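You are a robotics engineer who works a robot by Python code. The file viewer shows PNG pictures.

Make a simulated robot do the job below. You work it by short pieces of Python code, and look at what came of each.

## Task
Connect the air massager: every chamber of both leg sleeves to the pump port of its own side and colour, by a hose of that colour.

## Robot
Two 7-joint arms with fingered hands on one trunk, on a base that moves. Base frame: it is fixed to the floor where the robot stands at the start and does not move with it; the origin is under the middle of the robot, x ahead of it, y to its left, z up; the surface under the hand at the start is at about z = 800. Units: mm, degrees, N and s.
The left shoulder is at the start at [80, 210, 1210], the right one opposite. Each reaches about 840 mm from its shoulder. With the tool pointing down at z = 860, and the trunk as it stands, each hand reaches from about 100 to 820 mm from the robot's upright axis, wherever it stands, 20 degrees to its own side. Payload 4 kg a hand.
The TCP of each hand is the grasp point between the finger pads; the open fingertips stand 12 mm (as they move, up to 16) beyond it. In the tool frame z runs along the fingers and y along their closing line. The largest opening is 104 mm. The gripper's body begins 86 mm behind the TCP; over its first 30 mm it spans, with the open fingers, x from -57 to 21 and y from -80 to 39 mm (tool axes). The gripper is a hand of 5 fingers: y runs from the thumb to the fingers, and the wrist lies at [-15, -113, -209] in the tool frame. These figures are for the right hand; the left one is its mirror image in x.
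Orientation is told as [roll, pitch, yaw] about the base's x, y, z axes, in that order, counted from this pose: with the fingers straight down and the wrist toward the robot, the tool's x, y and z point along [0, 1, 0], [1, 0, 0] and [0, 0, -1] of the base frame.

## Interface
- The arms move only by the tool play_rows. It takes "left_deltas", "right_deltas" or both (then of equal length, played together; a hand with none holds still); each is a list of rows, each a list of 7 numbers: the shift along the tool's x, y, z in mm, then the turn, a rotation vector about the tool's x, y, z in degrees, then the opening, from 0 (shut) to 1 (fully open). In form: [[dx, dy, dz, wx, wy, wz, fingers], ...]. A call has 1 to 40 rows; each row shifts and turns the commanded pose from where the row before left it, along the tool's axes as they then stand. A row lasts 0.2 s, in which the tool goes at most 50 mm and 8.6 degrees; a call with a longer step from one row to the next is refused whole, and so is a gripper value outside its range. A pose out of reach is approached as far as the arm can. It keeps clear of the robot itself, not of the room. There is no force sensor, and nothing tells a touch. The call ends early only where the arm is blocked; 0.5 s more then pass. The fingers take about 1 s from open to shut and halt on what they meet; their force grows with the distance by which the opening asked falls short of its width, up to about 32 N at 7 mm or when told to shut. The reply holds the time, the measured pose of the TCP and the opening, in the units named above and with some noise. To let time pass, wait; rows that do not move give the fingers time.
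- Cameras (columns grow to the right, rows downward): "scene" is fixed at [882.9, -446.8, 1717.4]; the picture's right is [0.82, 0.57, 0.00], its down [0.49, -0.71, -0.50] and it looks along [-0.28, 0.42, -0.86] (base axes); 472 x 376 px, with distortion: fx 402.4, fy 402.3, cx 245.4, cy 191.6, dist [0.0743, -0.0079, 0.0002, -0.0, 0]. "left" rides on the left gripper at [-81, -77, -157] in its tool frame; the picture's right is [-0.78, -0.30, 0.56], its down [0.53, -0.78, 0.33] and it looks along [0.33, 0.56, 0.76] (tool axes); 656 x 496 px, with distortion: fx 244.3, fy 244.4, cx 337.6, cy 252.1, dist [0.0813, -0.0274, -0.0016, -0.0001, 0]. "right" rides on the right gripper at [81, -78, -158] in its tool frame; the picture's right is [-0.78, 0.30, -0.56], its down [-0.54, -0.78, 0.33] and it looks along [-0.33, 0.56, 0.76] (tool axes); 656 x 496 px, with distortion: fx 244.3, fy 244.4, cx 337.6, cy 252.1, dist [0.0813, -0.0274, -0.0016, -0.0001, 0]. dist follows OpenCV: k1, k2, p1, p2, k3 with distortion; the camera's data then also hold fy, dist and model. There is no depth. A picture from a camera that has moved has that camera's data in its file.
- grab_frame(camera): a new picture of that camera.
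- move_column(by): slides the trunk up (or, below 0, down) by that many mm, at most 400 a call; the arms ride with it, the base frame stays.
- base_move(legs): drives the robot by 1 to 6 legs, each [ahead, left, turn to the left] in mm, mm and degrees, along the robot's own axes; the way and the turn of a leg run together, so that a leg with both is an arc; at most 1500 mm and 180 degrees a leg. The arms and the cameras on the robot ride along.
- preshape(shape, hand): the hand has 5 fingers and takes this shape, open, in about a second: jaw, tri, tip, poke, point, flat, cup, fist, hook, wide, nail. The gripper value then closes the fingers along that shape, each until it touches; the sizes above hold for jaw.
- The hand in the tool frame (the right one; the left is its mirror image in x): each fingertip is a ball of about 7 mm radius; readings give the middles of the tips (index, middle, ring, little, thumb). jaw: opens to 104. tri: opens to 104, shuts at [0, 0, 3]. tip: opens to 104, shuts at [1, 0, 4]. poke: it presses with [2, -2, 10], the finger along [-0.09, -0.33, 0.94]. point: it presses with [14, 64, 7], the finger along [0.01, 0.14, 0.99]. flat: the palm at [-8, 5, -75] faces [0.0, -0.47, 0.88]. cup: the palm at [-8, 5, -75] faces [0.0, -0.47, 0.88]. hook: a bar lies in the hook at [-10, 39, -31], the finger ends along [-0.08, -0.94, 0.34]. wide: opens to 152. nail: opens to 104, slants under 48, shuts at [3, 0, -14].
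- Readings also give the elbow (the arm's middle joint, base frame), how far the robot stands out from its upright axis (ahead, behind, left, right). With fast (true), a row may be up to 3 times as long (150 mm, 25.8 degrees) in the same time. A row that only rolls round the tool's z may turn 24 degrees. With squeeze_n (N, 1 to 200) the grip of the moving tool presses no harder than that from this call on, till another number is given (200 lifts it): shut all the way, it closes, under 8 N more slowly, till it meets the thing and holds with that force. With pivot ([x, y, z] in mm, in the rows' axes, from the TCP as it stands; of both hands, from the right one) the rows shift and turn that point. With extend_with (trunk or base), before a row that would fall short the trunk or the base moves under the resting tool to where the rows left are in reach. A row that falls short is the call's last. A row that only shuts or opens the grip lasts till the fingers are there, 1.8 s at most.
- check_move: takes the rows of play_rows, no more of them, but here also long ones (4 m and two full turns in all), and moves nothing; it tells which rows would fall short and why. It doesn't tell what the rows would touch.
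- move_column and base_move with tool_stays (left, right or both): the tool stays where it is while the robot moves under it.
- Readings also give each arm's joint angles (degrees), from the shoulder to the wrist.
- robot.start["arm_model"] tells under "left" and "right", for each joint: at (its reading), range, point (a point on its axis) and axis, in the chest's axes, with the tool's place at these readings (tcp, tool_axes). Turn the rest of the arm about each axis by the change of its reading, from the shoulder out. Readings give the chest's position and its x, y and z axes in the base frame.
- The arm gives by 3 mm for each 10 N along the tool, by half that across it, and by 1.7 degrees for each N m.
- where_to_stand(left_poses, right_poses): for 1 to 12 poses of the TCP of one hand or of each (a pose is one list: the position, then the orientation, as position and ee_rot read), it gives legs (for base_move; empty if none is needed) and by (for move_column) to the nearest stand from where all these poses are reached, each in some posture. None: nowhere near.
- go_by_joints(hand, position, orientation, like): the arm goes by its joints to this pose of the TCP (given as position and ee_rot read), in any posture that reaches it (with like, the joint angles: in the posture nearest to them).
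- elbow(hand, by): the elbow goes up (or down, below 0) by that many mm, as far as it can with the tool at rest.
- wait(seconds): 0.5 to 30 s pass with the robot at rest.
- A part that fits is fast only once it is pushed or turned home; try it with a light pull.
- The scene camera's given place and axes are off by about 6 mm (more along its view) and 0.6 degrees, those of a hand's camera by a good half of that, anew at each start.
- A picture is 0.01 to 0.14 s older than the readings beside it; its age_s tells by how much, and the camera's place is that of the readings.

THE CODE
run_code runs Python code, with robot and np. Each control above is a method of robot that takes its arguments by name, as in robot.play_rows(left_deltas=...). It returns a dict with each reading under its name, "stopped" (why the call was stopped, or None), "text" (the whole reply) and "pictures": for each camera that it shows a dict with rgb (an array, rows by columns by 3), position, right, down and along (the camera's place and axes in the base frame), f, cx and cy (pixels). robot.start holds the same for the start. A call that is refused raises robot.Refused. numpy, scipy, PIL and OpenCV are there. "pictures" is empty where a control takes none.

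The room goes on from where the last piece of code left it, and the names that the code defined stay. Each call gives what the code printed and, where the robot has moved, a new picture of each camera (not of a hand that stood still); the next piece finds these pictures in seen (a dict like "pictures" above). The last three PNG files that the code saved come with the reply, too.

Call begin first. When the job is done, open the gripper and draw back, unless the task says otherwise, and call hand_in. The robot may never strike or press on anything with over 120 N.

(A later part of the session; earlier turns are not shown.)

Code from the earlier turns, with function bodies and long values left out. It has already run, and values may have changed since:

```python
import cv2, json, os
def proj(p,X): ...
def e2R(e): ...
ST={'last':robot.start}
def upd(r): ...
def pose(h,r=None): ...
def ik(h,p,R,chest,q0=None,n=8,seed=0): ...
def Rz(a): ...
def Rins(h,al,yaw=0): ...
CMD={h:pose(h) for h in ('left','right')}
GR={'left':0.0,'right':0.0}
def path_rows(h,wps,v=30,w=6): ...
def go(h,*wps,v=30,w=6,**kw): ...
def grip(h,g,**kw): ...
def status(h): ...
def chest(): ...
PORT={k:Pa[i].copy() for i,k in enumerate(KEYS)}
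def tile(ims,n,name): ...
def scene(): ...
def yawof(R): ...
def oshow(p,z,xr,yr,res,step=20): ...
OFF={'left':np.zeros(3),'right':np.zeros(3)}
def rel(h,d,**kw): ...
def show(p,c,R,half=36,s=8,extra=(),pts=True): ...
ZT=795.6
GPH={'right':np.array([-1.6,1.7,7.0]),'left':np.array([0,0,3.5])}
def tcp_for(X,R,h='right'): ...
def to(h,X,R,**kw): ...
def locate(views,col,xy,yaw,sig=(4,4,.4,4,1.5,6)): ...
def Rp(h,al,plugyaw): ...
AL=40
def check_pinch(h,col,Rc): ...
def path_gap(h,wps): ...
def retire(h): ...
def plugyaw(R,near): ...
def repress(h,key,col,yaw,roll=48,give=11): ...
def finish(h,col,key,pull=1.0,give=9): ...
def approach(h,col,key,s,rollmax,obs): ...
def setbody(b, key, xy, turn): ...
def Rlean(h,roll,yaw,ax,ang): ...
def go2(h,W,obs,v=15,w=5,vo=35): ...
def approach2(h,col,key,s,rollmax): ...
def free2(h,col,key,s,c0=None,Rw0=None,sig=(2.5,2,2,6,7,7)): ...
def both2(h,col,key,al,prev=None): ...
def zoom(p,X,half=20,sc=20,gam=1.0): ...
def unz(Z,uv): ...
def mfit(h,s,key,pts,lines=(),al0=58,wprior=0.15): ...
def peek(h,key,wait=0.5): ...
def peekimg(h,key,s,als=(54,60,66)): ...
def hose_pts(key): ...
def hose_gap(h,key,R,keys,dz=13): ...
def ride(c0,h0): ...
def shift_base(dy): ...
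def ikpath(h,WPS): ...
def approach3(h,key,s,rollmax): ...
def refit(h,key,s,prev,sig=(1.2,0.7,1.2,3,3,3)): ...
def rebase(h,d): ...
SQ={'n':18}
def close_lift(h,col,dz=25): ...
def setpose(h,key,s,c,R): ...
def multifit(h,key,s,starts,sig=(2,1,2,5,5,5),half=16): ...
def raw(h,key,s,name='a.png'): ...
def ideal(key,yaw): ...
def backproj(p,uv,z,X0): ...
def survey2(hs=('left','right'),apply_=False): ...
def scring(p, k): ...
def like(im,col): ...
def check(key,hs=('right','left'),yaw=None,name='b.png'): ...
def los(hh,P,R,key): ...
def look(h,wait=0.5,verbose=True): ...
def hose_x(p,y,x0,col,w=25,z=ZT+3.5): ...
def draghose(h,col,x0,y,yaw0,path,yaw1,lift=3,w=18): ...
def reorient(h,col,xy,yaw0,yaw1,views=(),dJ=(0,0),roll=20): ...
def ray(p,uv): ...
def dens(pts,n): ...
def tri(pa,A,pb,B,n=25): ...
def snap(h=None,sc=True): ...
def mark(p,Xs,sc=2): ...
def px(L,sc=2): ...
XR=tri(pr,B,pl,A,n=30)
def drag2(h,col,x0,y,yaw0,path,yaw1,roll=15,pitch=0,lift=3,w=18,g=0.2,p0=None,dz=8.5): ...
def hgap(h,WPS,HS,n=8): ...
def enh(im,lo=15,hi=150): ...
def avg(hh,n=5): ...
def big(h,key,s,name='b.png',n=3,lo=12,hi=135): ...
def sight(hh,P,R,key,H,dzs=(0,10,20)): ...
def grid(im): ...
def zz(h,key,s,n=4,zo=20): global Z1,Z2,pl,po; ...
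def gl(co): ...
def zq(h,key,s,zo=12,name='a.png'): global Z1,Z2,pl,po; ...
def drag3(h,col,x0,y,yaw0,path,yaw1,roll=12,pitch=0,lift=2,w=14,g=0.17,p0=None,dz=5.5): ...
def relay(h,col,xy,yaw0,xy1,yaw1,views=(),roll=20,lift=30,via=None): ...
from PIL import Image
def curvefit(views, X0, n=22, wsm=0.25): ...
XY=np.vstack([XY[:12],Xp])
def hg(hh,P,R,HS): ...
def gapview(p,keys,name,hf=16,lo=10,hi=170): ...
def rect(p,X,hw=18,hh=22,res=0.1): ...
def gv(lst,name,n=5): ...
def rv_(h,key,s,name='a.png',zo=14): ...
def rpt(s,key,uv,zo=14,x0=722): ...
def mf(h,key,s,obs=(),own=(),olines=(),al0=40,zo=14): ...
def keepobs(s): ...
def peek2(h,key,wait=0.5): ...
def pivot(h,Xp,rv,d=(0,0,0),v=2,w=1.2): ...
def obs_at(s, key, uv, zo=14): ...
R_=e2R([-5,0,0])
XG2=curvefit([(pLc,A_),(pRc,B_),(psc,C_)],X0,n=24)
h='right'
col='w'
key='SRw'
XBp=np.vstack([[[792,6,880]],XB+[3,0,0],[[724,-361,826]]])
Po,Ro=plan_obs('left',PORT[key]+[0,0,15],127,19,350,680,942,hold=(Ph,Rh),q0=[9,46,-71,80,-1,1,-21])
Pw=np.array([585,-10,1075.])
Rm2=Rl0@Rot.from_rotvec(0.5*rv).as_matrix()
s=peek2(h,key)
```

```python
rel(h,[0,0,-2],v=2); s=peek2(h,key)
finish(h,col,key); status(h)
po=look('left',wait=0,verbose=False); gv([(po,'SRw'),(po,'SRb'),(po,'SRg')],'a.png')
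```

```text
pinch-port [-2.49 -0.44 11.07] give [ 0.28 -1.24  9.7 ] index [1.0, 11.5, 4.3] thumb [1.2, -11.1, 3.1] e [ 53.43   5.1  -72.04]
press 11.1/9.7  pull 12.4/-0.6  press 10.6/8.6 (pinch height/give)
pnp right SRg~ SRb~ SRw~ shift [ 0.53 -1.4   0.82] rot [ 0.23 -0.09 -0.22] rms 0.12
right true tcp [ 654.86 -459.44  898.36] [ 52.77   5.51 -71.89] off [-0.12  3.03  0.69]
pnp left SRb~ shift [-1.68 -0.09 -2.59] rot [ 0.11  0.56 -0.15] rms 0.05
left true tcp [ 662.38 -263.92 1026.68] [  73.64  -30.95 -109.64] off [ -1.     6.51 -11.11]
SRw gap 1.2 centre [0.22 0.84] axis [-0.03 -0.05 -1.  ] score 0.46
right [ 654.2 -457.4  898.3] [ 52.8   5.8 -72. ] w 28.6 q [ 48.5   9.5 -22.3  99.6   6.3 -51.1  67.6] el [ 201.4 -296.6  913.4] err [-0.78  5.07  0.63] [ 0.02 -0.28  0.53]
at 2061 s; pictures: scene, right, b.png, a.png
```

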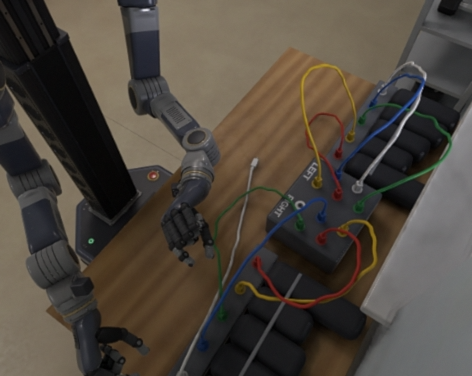

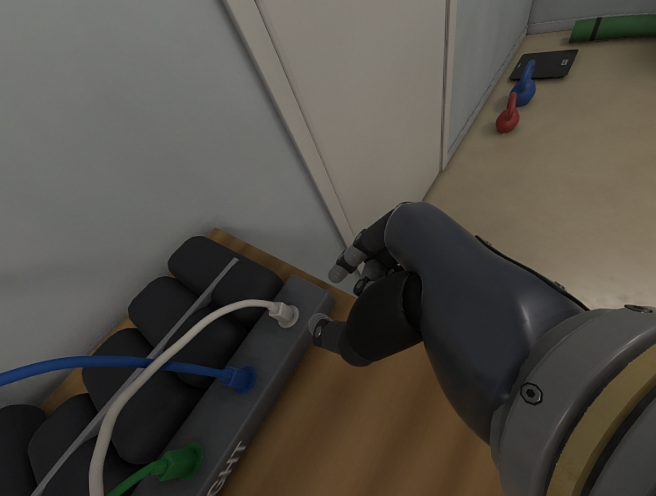

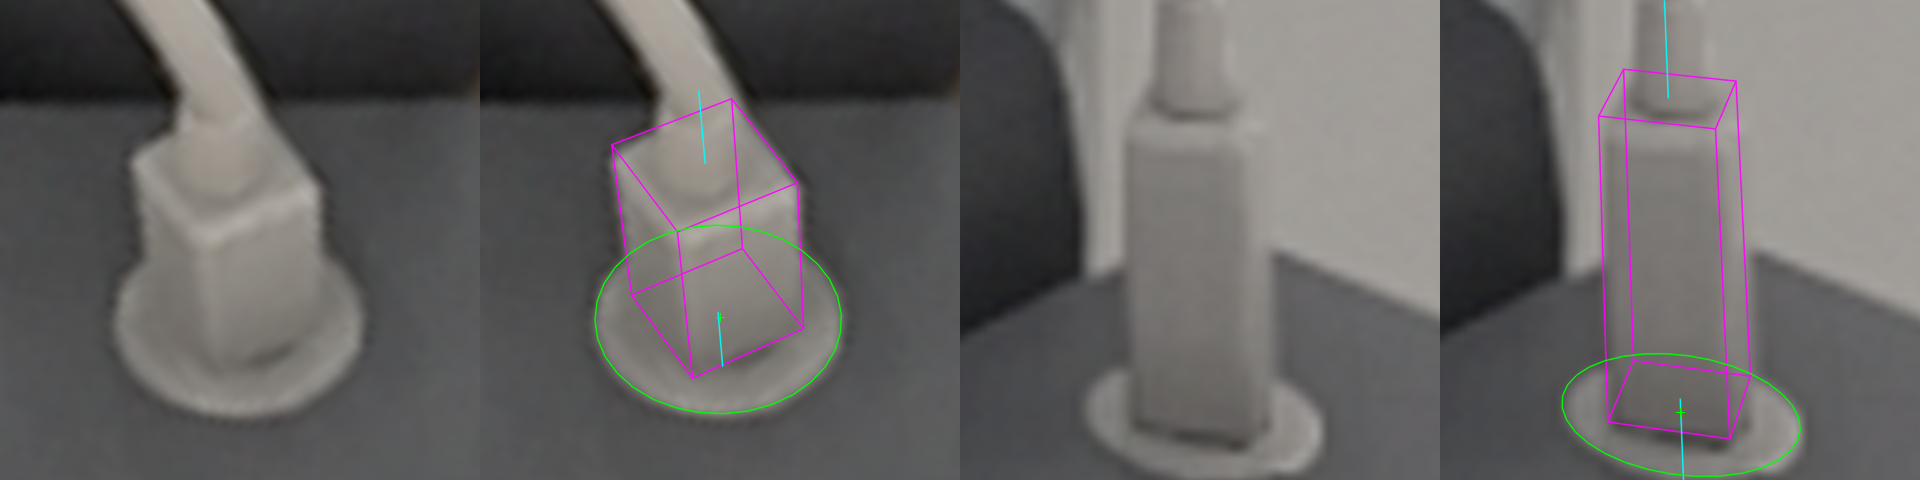

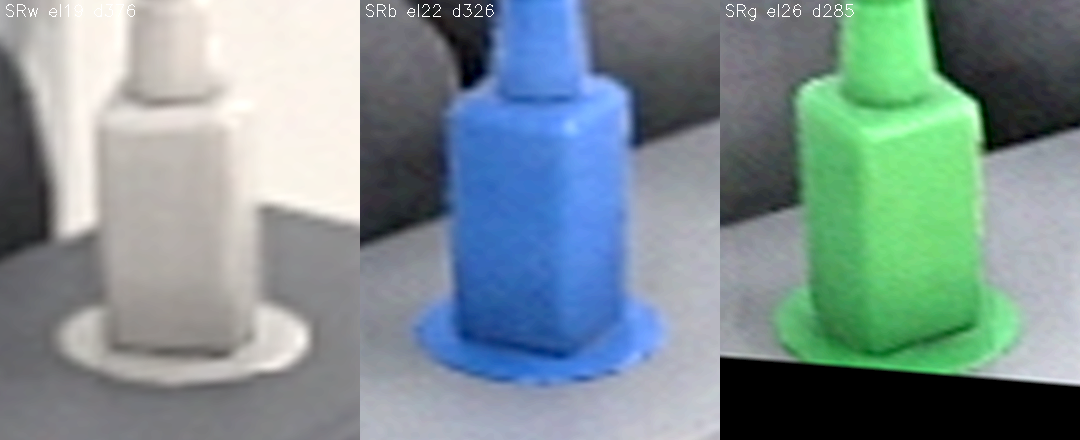

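```python
Rl_=e2R([-10,0,0])
WPS=[(Pw+Ro@GPH['left'],Ro),([550,20,1030],Rm2),([530,110,980],e2R([-20,-10,-5])),([545,130,930],Rl_)]
print(hgap('left',WPS,[XY,XG2,XBp,XR]))
WL=[(tcp_for(X,R,'left'),R) for X,R in WPS]; WR=[(np.array([600,-470,950.]),Rins('right',45,-50)),(np.array([545,-450,1000.]),e2R([30,-10,-5]))]
print(path_gap('left',WL),path_gap('right',WR)); GR['left']=0.21
rows,end=path_rows('left',WL,30,7); t=robot.check_move(left_deltas=rows[:40])['text']; print(len(rows),t[:100])
if t.startswith('every'):
    print(go2('right',WR,WL,v=20,w=6,vo=30)); status('left'); status('right')
    p0=look('left'); Image.fromarray(oshow(p0,ZT+3,(440,740),(-260,260),0.3)).save('a.png')
```

```text
[[105. 120.  92. 232.]
 [ 97. 181. 197. 241.]
 [ 60. 170. 231. 180.]
 [ 60. 142. 253. 132.]]
(128, 941) (128, 915)
29 every row is in reach
left fingertips at the last pose, as now bent (base frame): [[566.0, 135.0, 93
True
left [545.5 135.3 931.1] [-9.6  0.1 -0.1] w 22.5 q [-25.   15.   36.5 121.8   6.8 -99.1  -7.1] el [237.  114.3 913.9] err [ 1.1   5.07 -3.63] [ 0.4  0.1 -0.1]
right [ 544.  -445.6 1001.3] [ 30.  -10.4  -4.3] w 28.6 q [ 68.8  31.6 -18.8 100.5  63.5 -98.1  -9.5] el [ 231.5 -402.8  943. ] err [-1.   4.4  1.3] [-0.03 -0.4   0.7 ]
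pnp left PRw PLr~ PLy~ PRr~ PRb~ PRg~ SRr~ SRy~ shift [-1.38  0.06  0.76] rot [ 0.03  0.01 -0.06] rms 0.18
left true tcp [543.74 134.84 932.65] [-9.44  0.09 -0.09] off [-0.66  4.61 -2.08]
at 2067 s; pictures: scene, right, left, a.png
```

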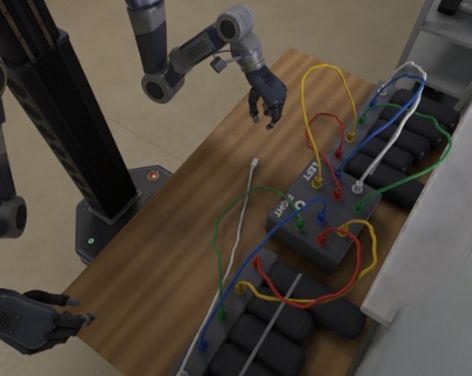

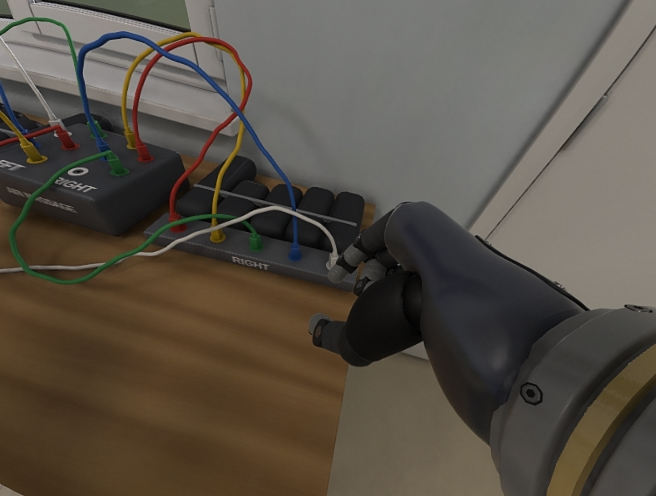

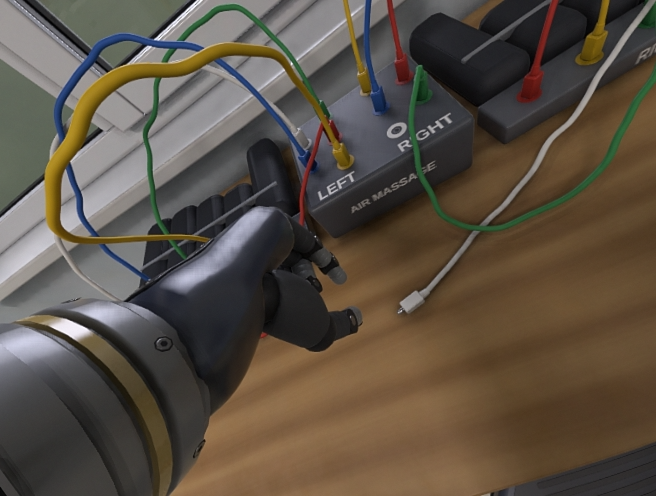

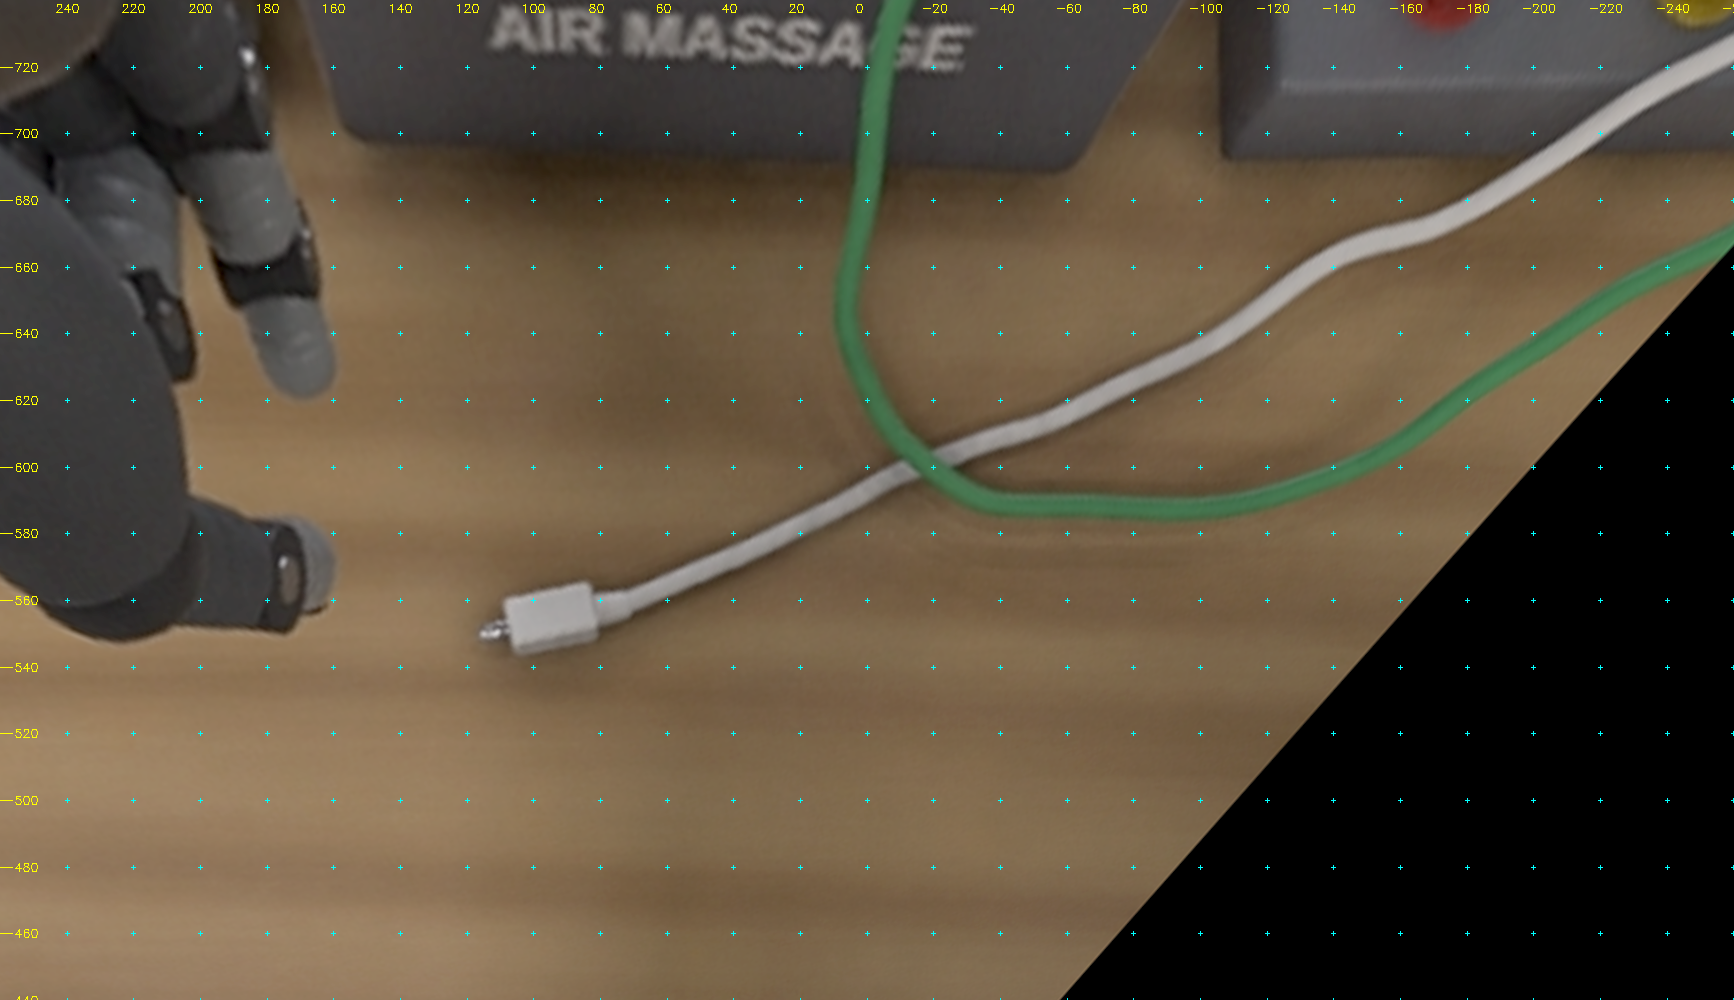

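```python
pRc=look('right',wait=0,verbose=False); psc=scene(); a_=avg('right',3)
def crop(rgb,x0,y0,x1,y1,sc):
    im=rgb[y0:y1,x0:x1].astype(float); im=np.clip(im/np.percentile(im,99.7),0,1)**0.75*255
    return cv2.resize(im.astype(np.uint8),None,fx=sc,fy=sc,interpolation=cv2.INTER_CUBIC)
Image.fromarray(crop(a_,90,180,350,300,7)).save('a.png'); Image.fromarray(crop(psc['rgb'],170,260,270,376,8)).save('b.png')
```

```text
at 2067 s; pictures: a.png, b.png
```

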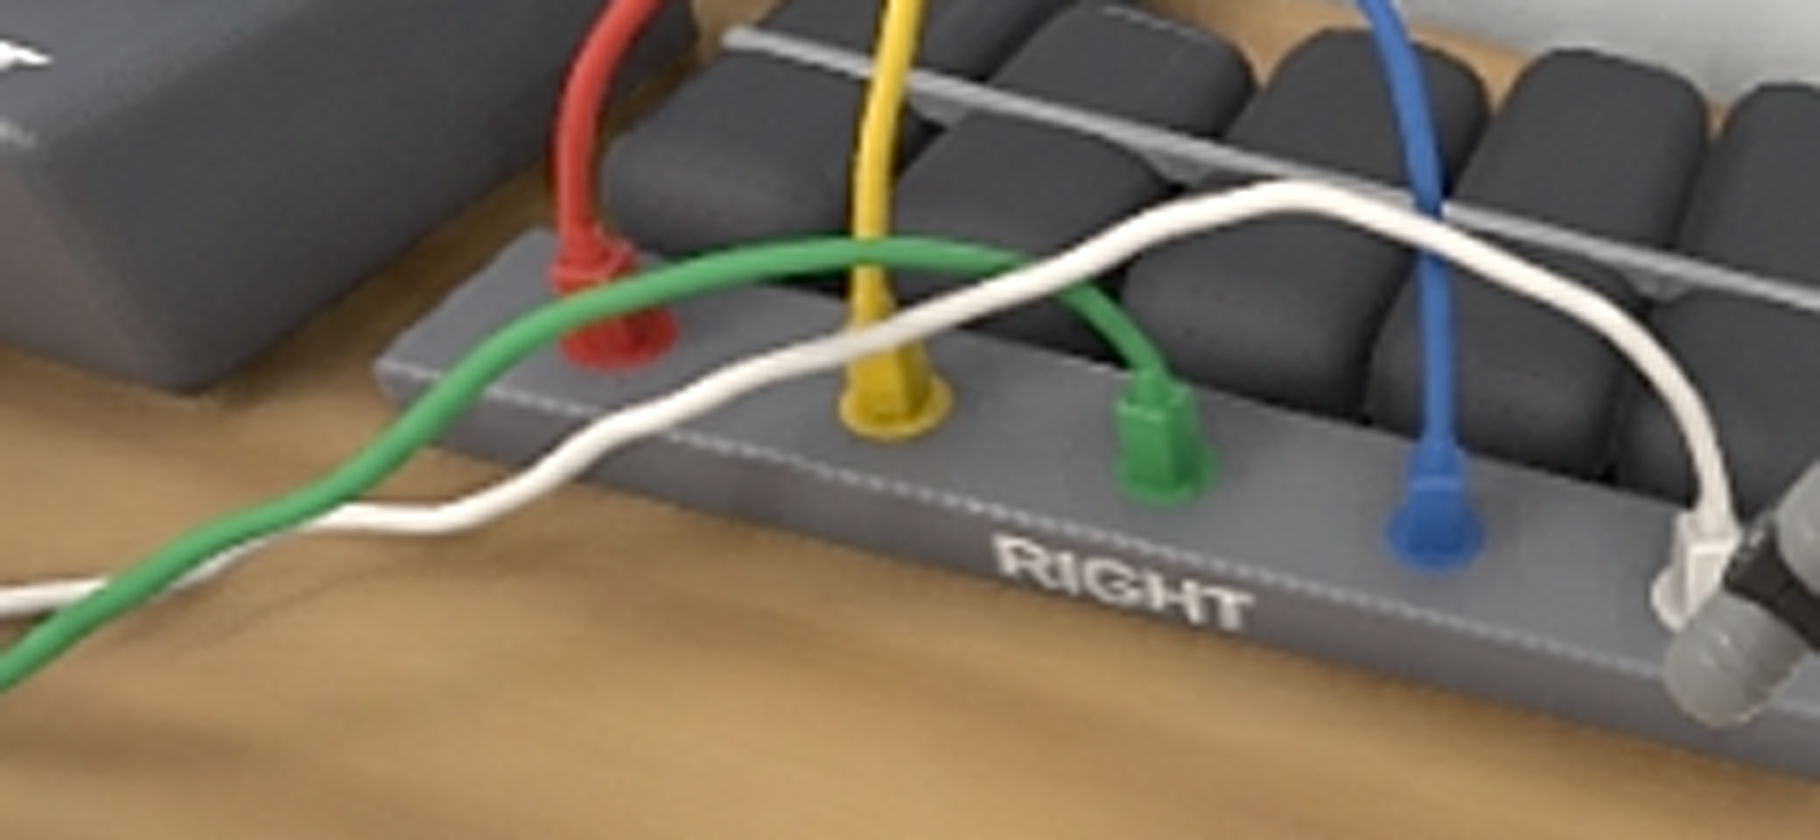

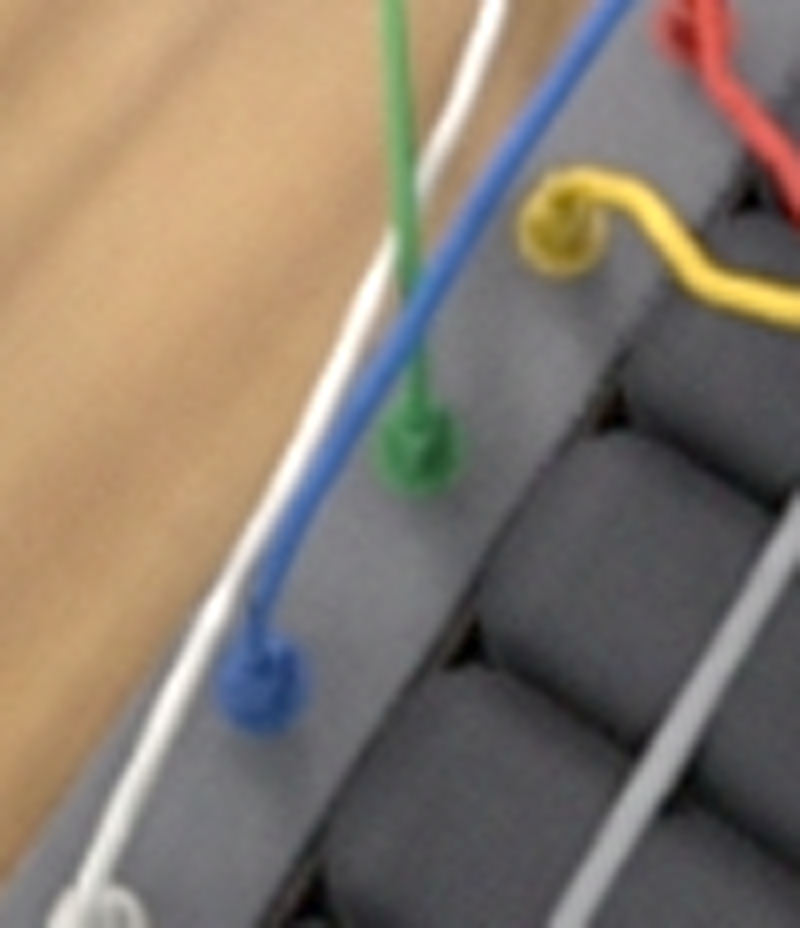

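```python
h='left'; col='w'; key='PRw'
c,Rc=locate([p0],col,np.array([555,95.]),102); yw=yawof(Rc)
print(chest())
for xy1,y1 in (((470,55),80),((470,55),95),((450,45),80),((480,62),85)):
  for db in ((0,0),(0,-80),(-50,0),(-50,-60)):
    R=Rp(h,AL,y1); out=[]
    for z in (ZT+8,890):
        r=ik(h,tcp_for(np.r_[xy1,z],R,h),R,chest()+np.r_[db,0],q0=[-17,-15,-21,107,-61,-68,10],n=1); out.append((r[0].round(),round(float(r[1]),1),round(float(r[2]))))
    print(xy1,y1,db,out[0],out[1][1:],hg(h,tcp_for(np.r_[xy1,ZT+8],R,h),R,[XG2]),round(np.linalg.norm(np.array(xy1)-PORT['SRw'][:2])))
print(np.linalg.norm(c[:2]-PORT['SRw'][:2]))
Ra=Rins(h,15,yw-90); print(hg(h,tcp_for(np.r_[c[:2],ZT+8],Ra,h),Ra,[XG2,XY,XR]),hg(h,tcp_for(np.r_[c[:2]+[15,-5],878],Ra,h),Ra,[XG2,XY,XR]))
```

```text
plug [552.96  94.7  802.12] yaw 101.7 roll 0.0 pitch -0.1 (0.89, 0.0)
[ 109.3  -59.8 1210.1]
(470, 55) 80 (0, 0) (array([ 19.,  -6., -71.,  96., -65., -89.,  22.]), 0.0, 26) (0.0, 11) [87] 551
(470, 55) 80 (0, -80) (array([ 14., -22., -43., 106., -71., -65.,  12.]), 0.0, 41) (0.1, 28) [87] 551
(470, 55) 80 (-50, 0) (array([-46.,   4.,  -4.,  90., -58., -88.,  21.]), 0.0, 27) (0.0, 20) [87] 551
(470, 55) 80 (-50, -60) (array([ 17.,  -7., -52.,  98., -62., -75.,  13.]), 0.0, 40) (0.0, 25) [87] 551
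(470, 55) 95 (0, 0) (array([ -46.,    8.,   -9.,   87.,  -58., -106.,   32.]), 0.1, 9) (0.0, 6) [71] 551
(470, 55) 95 (0, -80) (array([ 45., -22., -69.,  98., -78., -76.,  18.]), 0.0, 39) (0.0, 10) [71] 551
(470, 55) 95 (-50, 0) (array([-61.,  14.,  17.,  80., -63., -96.,  27.]), 0.0, 19) (0.0, 14) [71] 551
(470, 55) 95 (-50, -60) (array([-51.,   6.,  12.,  89., -60., -92.,  23.]), 0.0, 23) (0.0, 17) [71] 551
(450, 45) 80 (0, 0) (array([ 20., -10., -74.,  96., -68., -90.,  23.]), 0.0, 25) (0.0, 7) [105] 552
(450, 45) 80 (0, -80) (array([ 13., -26., -44., 106., -75., -67.,  15.]), 0.0, 40) (0.0, 27) [105] 552
(450, 45) 80 (-50, 0) (array([-46.,   3.,  -8.,  91., -59., -92.,  23.]), 0.0, 23) (0.0, 16) [105] 552
(450, 45) 80 (-50, -60) (array([ 20., -12., -56.,  99., -66., -75.,  14.]), 0.0, 40) (0.0, 25) [105] 552
(480, 62) 85 (0, 0) (array([-41.,   1., -13.,  93., -59., -97.,  26.]), 0.0, 18) (0.0, 11) [73] 553
(480, 62) 85 (0, -80) (array([ 22., -19., -49., 103., -71., -70.,  14.]), 0.0, 44) (0.0, 31) [73] 553
(480, 62) 85 (-50, 0) (array([-48.,   7.,   1.,  87., -59., -90.,  22.]), 0.0, 25) (0.0, 19) [73] 553
(480, 62) 85 (-50, -60) (array([  5.,  -0., -43.,  94., -58., -82.,  17.]), 0.0, 33) (0.0, 24) [73] 553
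555.1084632479931
[86, 147, 85] [79, 101, 103]
at 2067 s; pictures: none, as the robot has not moved
```

```python
relay(h,col,c[:2],yw,np.array([465,52.]),88,views=[p0],roll=15,lift=5); status(h)
R_=e2R([-8,0,0]); print(to(h,[490,85,925],R_,v=20)); p0=look(h)
Image.fromarray(oshow(p0,ZT+3,(400,720),(-330,200),0.3)).save('a.png')
```

```text
every row is in reach
left fingertips at the last pose, as now bent (base frame): [[483.0, 58.0, 825.0], [462.0, 80.0, 8
  (dropped SLy 2.6 px)
plug [553.54  94.67 802.08] yaw 102.2 roll 0.7 pitch 0.1 (0.81, 0.2)
Traceback (most recent call last):
  File "code388", line 1, in <module>
    relay(h,col,c[:2],yw,np.array([465,52.]),88,views=[p0],roll=15,lift=5); status(h)
    ~~~~~^^^^^^^^^^^^^^^^^^^^^^^^^^^^^^^^^^^^^^^^^^^^^^^^^^^^^^^^^^^^^^^^^
  File "code290", line 7, in relay
    c,Rc=locate(list(views)+[p2],col,xy,yaw0,sig=(4,4,.4,4,1.5,8)); i0=show(p2,c,Rc,24,10)
                                                                       ~~~~^^^^^^^^^^^^^^^
  File "code24", line 32, in show
    im,(x0,y0)=crop(dict(p,rgb=bright(p['rgb'])),c,half,s,wire(c,R)+list(extra))
               ~~~~^^^^^^^^^^^^^^^^^^^^^^^^^^^^^^^^^^^^^^^^^^^^^^^^^^^^^^^^^^^^^
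TypeError: crop() missing 1 required positional argument: 'sc'
at 2069 s; pictures: scene, left
```

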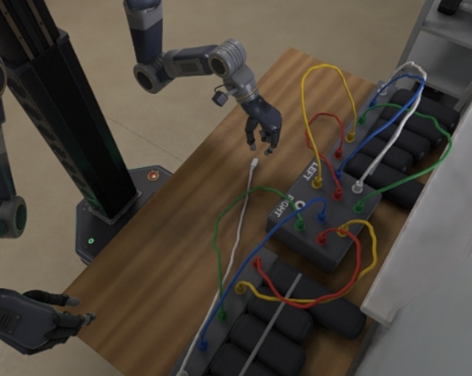

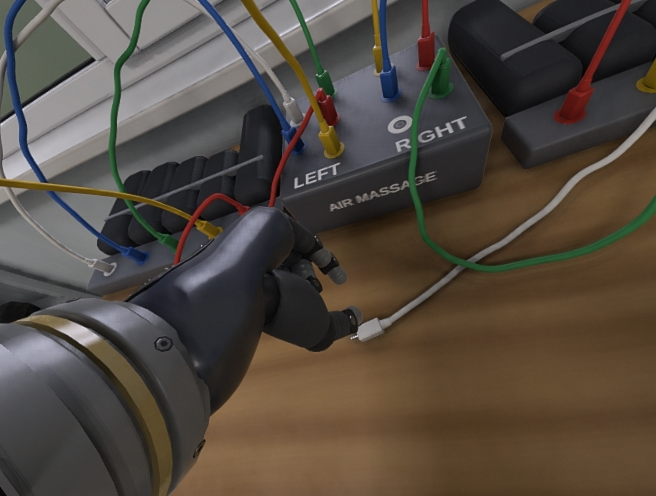

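```python
crop2=crop
import linecache
hits=[k for k,v in linecache.cache.items() if len(v)>2 and any(l.startswith('def crop(') for l in v[2])]
print(hits)
for k in hits:
    L_=linecache.cache[k][2]; i=[j for j,l in enumerate(L_) if l.startswith('def crop(')][0]; j=i+1
    while j<len(L_) and (L_[j].startswith(' ') or not L_[j].strip()): j+=1
    print(k); print(''.join(l if l.endswith('\n') else l+'\n' for l in L_[i:j]))
```

```text
['code12', 'code386']
code12
code386
at 2069 s; pictures: none, as the robot has not moved
```

```python
def crop(p,X,half=40,s=6,draw=None):
    u=proj(p,X); x0=int(round(u[0]))-half; y0=int(round(u[1]))-half
    M=np.array([[s,0,(-x0+.5)*s-.5],[0,s,(-y0+.5)*s-.5]],float)
    im=cv2.warpAffine(p['rgb'],M,(2*half*s,2*half*s),flags=cv2.INTER_CUBIC)
    if draw is not None:
        for col,pl in draw:
            uv=proj(p,np.array(pl,float).reshape(-1,3))@M[:,:2].T+M[:,2]
            if len(uv)==1: cv2.drawMarker(im,tuple(int(round(a)) for a in uv[0]),col,cv2.MARKER_CROSS,9,1)
            else: cv2.polylines(im,[np.round(uv*16).astype(np.int32)],False,col,1,cv2.LINE_AA,4)
    return im,(x0,y0)
relay(h,col,c[:2],yw,np.array([465,52.]),88,views=[p0],roll=15,lift=5); status(h)
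R_=e2R([-8,0,0]); print(to(h,[490,85,925],R_,v=20)); p0=look(h)
Image.fromarray(oshow(p0,ZT+3,(400,720),(-330,200),0.3)).save('a.png')
```

```text
every row is in reach
left fingertips at the last pose, as now bent (base frame): [[483.0, 58.0, 825.0], [462.0, 80.0, 8
  (dropped SLy 2.7 px)
plug [553.58  94.69 802.09] yaw 102.2 roll 0.6 pitch -0.1 (0.8, 0.0)
left [462.   53.8 868.4] [-14.6  -0.1  -2. ] w 19.5 q [-41.2 -17.9  26.1 129.9   9.2 -73.9  22.3] el [ 94.4 219.  933.1] err [ 0.33  7.02 -1.63] [ 0.4  -0.11  0.  ]
True
pnp left PLb~ PLy~ PRb~ PRg~ PRw~ SRr~ SRy~ shift [-1.16 -0.75  0.92] rot [0.09 0.03 0.02] rms 0.2
left true tcp [485.31  83.12 931.31] [-7.4   0.04  0.03] off [-1.34  3.93  0.34]
at 2085 s; pictures: scene, left, b.png, a.png
```

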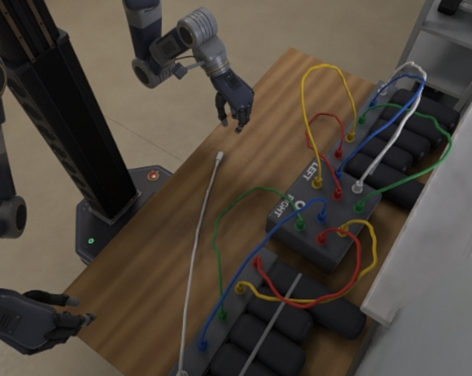

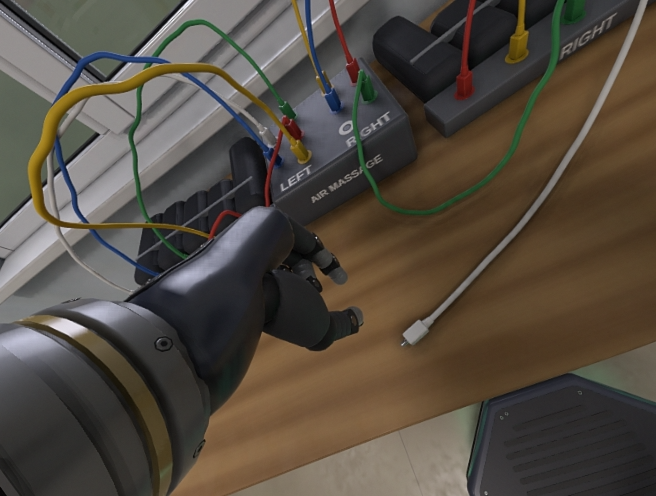

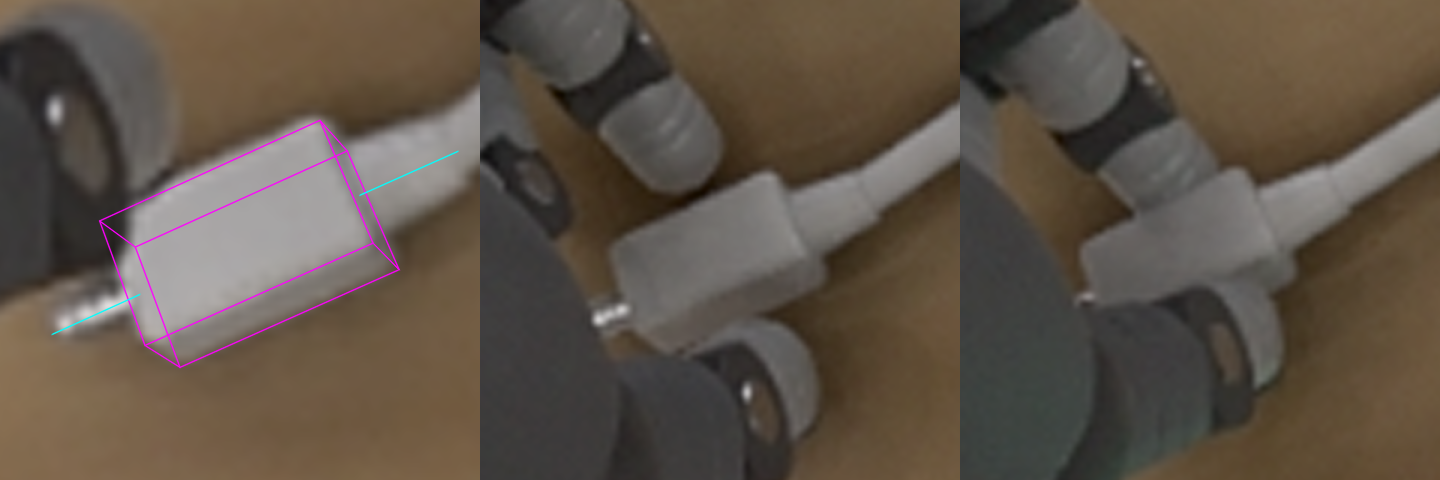

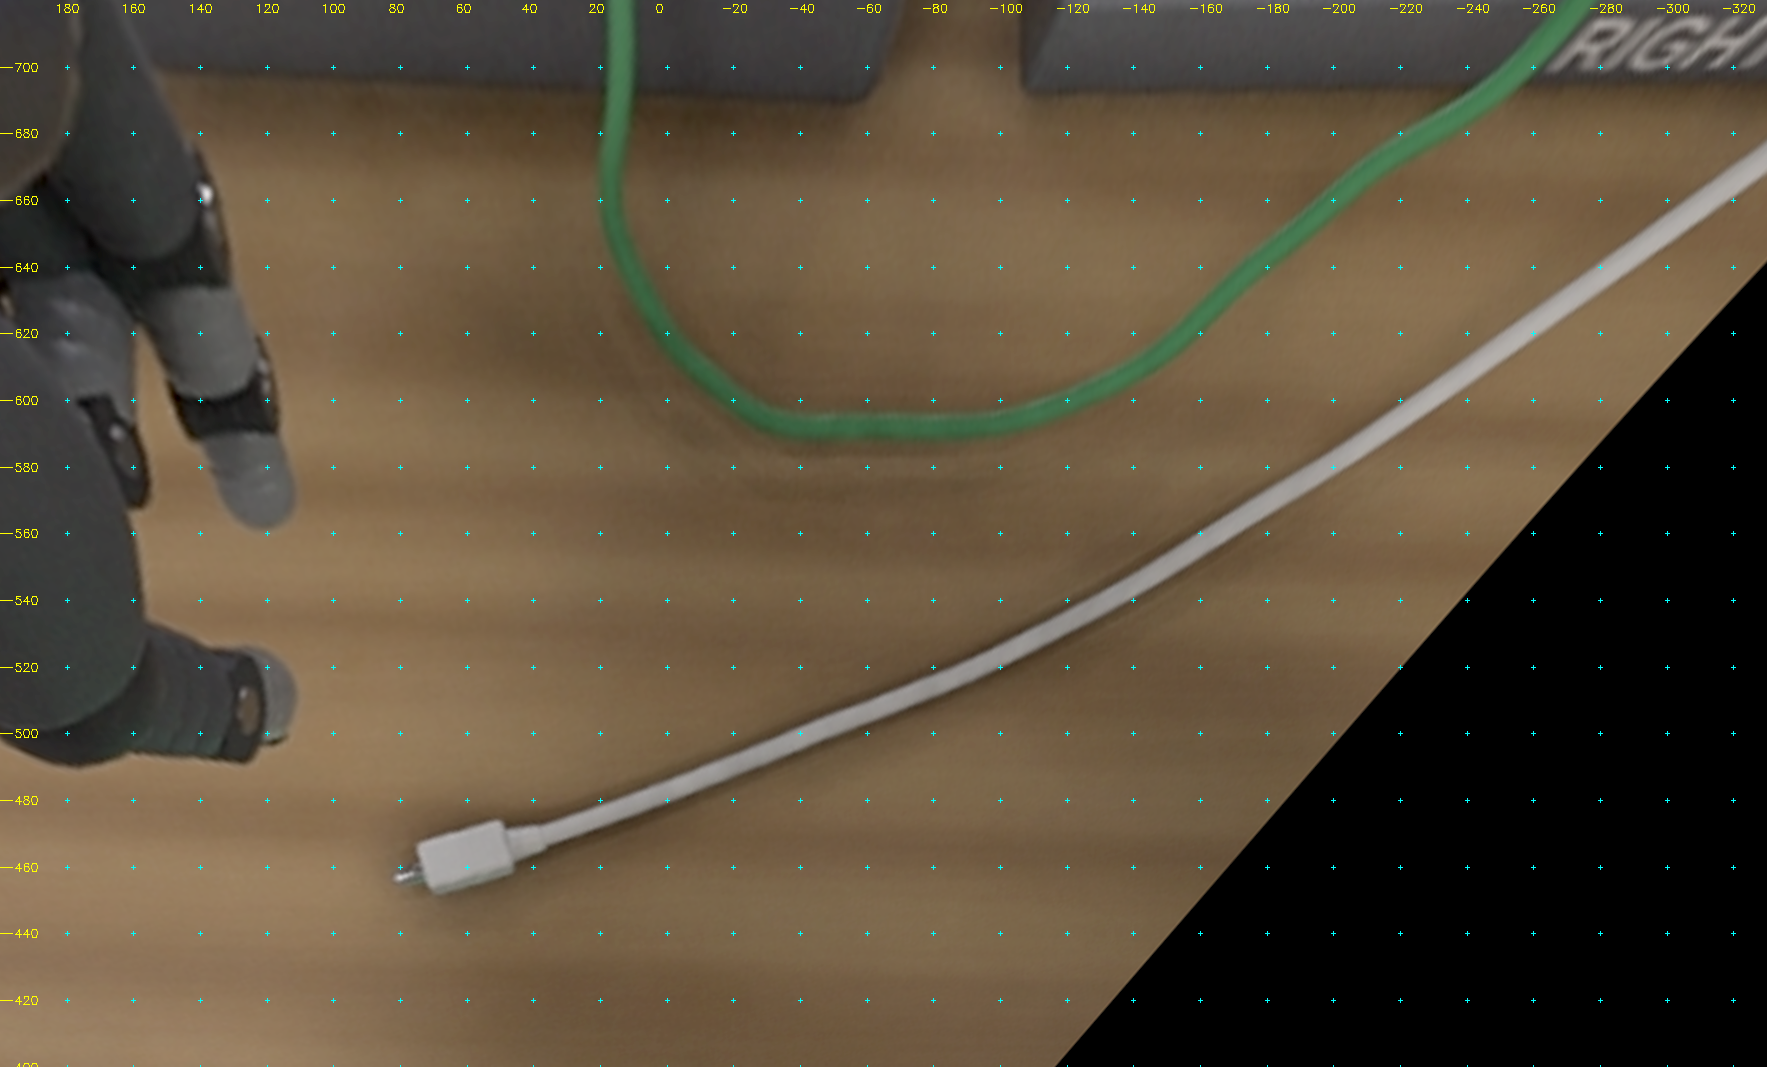

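```python
c,Rc=locate([p0],col,np.array([462,60.]),106); yw=yawof(Rc)
for db in ((0,-80),(0,-120),(0,-160),(-40,-120)):
    R=Rp(h,AL,yw); out=[]
    for z in (ZT+8,880):
        r=ik(h,tcp_for(np.r_[c[:2],z],R,h),R,chest()+np.r_[db,0],q0=[-17,-15,-21,107,-61,-68,10],n=1); out.append((r[0].round(),round(float(r[1]),1),round(float(r[2]))))
    R2_=Rins(h,42,72); r=ik(h,tcp_for(PORT[key]+[0,0,13],R2_,h),R2_,chest()+np.r_[db,0],q0=[-46,47,15,56,-54,-68,112],n=1)
    print(db,out,'| port',r[0].round(),round(float(r[1]),1),round(float(r[2])))
print(hg(h,tcp_for(np.r_[c[:2],ZT+8],R,h),R,[XG2]))
```

```text
plug [461.86  59.69 802.13] yaw 105.9 roll 0.8 pitch -0.6 (0.84, 0.0)
(0, -80) [(array([ -40.,    1.,   -3.,   93.,  -59., -104.,   30.]), 0.0, 11), (array([ -62.,    5.,   21.,  104.,  -65., -110.,   15.]), 0.0, 5)] | port [-48.  31.  43.  83. -52. -61.  94.] 0.0 54
(0, -120) [(array([ 46., -15., -68.,  98., -72., -84.,  21.]), 0.0, 31), (array([ -26.,    0.,  -10.,  109.,  -62., -106.,   13.]), 0.0, 9)] | port [-44.  29.  45.  85. -47. -58.  87.] 0.0 57
(0, -160) [(array([ 37., -16., -52., 101., -70., -78.,  18.]), 0.0, 37), (array([ 50., -14., -68., 113., -70., -86.,   4.]), 0.0, 29)] | port [-40.  29.  47.  87. -42. -56.  81.] 0.0 59
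(-40, -120) [(array([-45.,   2.,  14.,  92., -60., -94.,  24.]), 0.0, 21), (array([-57.,   7.,  28., 103., -64., -99.,  10.]), 0.0, 16)] | port [-37.  36.  42.  76. -49. -55.  88.] 0.0 60
[70]
at 2085 s; pictures: none, as the robot has not moved
```

```python
print(go2('right',[(np.array([530,-350,1020.]),e2R([30,-10,-5]))],[(np.array([480,200,950.]),e2R([-8,0,0]))],v=25,vo=25))
shift_base(-160)
for hh in ('left','right'):
    P_,R_=pose(hh); CMD[hh]=(P_+[-0.5,-1,0.5] if False else CMD[hh][0],CMD[hh][1]); status(hh)
p1=look(h); c,Rc=locate([p0,p1],col,c[:2],yw); yw=yawof(Rc)
Rpk=Rp(h,AL,yw); a=Rz(yw)[:,0]
WPS=[([475,65,900],e2R([20,0,8])),(np.r_[c[:2],878]+15*a,Rpk),(np.r_[c[:2],ZT+8],Rpk)]
W=[(tcp_for(X,R,h)-OFF[h],R) for X,R in WPS]; print(path_gap(h,W),hgap(h,WPS,[XG2,XY]))
rows,end=path_rows(h,W,30,7); t=robot.check_move(left_deltas=rows[:40])['text']; print(t[:100])
if t.startswith('every'):
    print(go(h,*W[:2],v=20)); p=look(h); status(h)
    c,Rc=locate([p0,p1,p],col,c[:2],yw); tile([show(p1,c,Rc,24,10),show(p,c,Rc,24,10)],2,'a.png')
```

```text
True
None [106.5, -214.8, 0.3]
left err [ 0.93  5.01 -0.3 ] [0.6  0.2  0.12]
right err [-0.53  3.05 -0.6 ] [-0.03 -0.4   0.82]
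left [481.3  48.2 949.7] [-7.4  0.2  0.3] w 19.5 q [ -18.8   14.5   50.7  131.3   14.8 -111.4  -22.3] el [237.7 -40.4 919. ] err [ 0.93  5.01 -0.3 ] [0.6  0.2  0.12]
right [ 531.6 -503.6 1019.4] [ 30.  -10.4  -4. ] w 28.6 q [ 63.4  22.8 -22.1 119.7  57.6 -98.9   3.7] el [ 229.7 -519.6  927.4] err [-0.53  3.05 -0.6 ] [-0.03 -0.4   0.82]
pnp left PLb~ PLy~ PRb~ PRg~ PRw~ SRr~ SRy~ SRg~ shift [-0.88 -0.27  1.31] rot [ 0.04 -0.13 -0.09] rms 0.2
left true tcp [480.03  47.05 950.81] [-7.44 -0.06  0.27] off [-0.33  3.86  0.81]
plug [461.99  59.6  802.13] yaw 105.8 roll 1.2 pitch -0.5 (0.84, 0.0)
(309, 826) [[135. 135.]
 [121. 162.]
 [ 70. 192.]]
every row is in reach
left fingertips at the last pose, as now bent (base frame): [[480.0, 65.0, 803
True
pnp: no rings
  (usual correction)
left true tcp [460.83  68.64 879.25] [50.31 -0.23 15.4 ] off [ 2.07  2.47 -0.51]
left [457.6  71.5 879.7] [50.5 -0.3 15.7] w 19.5 q [-48.3  -7.4  20.1 114.3 -58.2 -98.7  11.7] el [142.5  33.  913.6] err [-1.16  5.32 -0.05] [ 0.56 -0.15 -0.06]
plug [462.15  59.54 802.06] yaw 105.3 roll 1.4 pitch -0.7 (0.57, 0.0)
at 2092 s; pictures: scene, right, left, a.png
```

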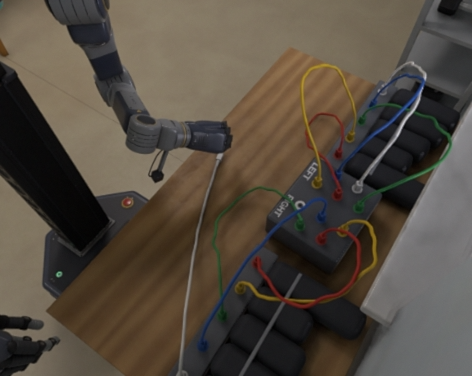

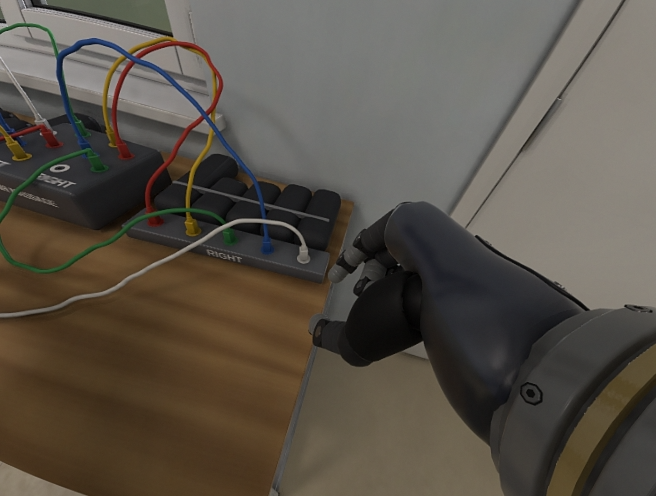

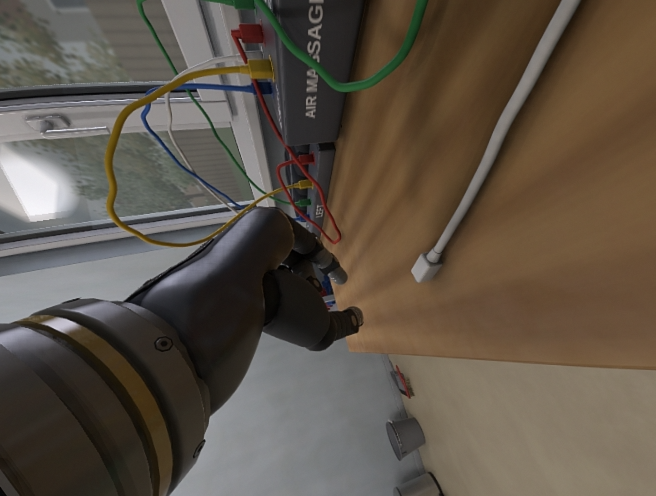

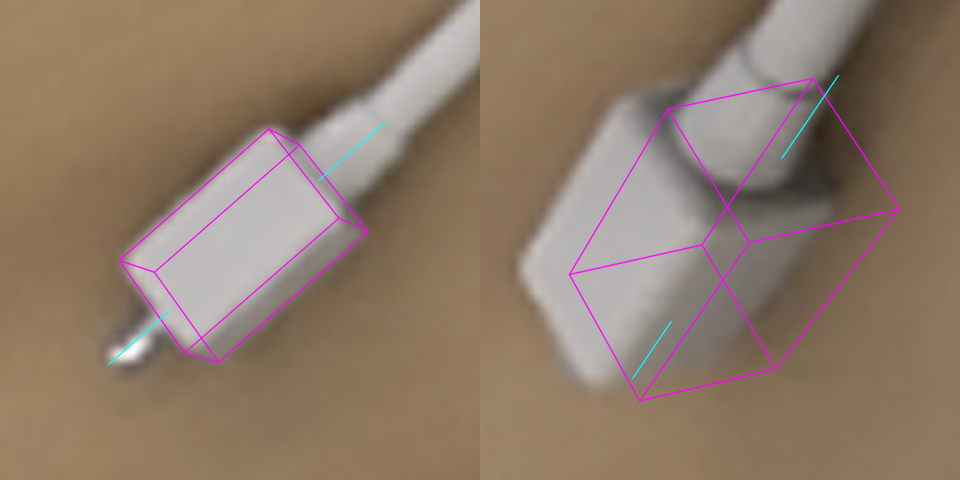

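```python
Rc=Rz(yw); OFF[h]=np.array([-0.5,4.5,0.0]); X=c-1.5*a; X[2]=ZT+8.6
to(h,X+[0,0,30],Rpk,v=15); to(h,X+[0,0,5],Rpk,v=5); d=check_pinch(h,col,Rc); i0=ST['img']; status(h)
Image.fromarray(i0).save('a.png')
```

```text
plug from pinch (along, across, up) [ 4.42  0.29 -4.03] (0.56, 0.0) err [-0.07  4.3   1.84] [ 0.76 -0.1  -0.06]
left [463.5  53.9 813.6] [50.7 -0.3 15.7] w 19.5 q [-48.9  -8.2  17.2 101.9 -57.5 -94.7  24.6] el [141.8  35.1 914.3] err [-0.07  4.3   1.84] [ 0.76 -0.1  -0.06]
at 2095 s; pictures: scene, left, a.png
```

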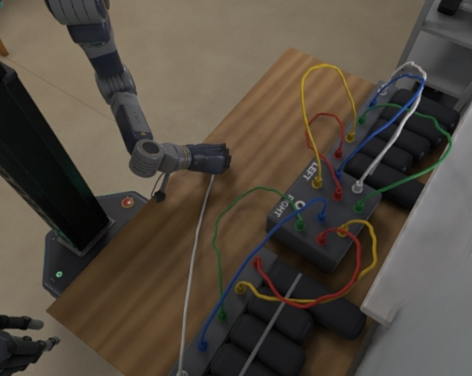

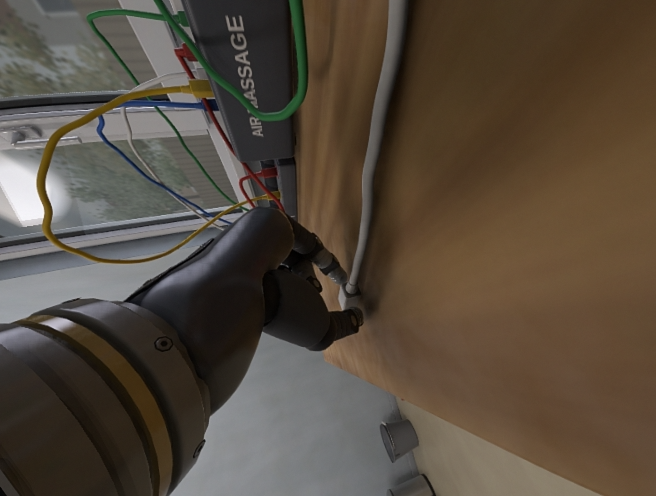

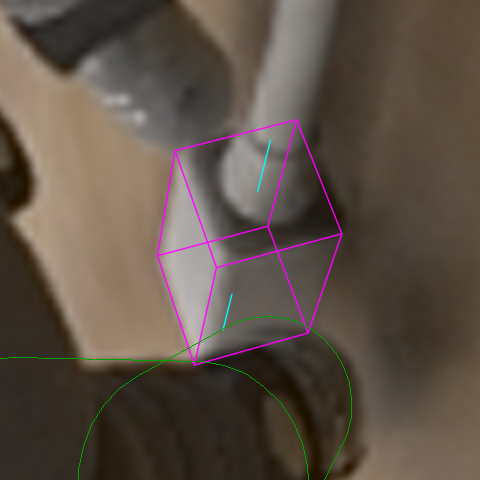

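```python
rel(h,1.5*a+[0,0,-3.0],v=2); d=check_pinch(h,col,Rc); i0=ST['img']
if d[2]<-2.6:
    rel(h,[0,0,d[2]+1.6],v=2); d=check_pinch(h,col,Rc); i0=ST['img']
SQ['n']=24
al=close_lift(h,col); tile([i0,ST['img2']],2,'a.png'); status(h)
```

```text
plug from pinch (along, across, up) [ 2.5   0.3  -0.89] (0.62, 0.0) err [-0.36  4.55  0.94] [ 0.76 -0.1   0.04]
held [-2.04  0.07 -0.14] [40.08 -5.85] (0.43, 0.0) [-1.6, 11.6, 4.1] [-1.2, -10.7, 3.2]
left [462.9  57.6 834.1] [50.6 -0.3 15.8] w 8.5 q [-48.4  -7.6  17.3 105.6 -58.  -96.4  20.7] el [141.2  35.  916. ] err [-0.26  6.55  0.34] [ 0.66 -0.13  0.04]
at 2101 s; pictures: scene, left, a.png
```

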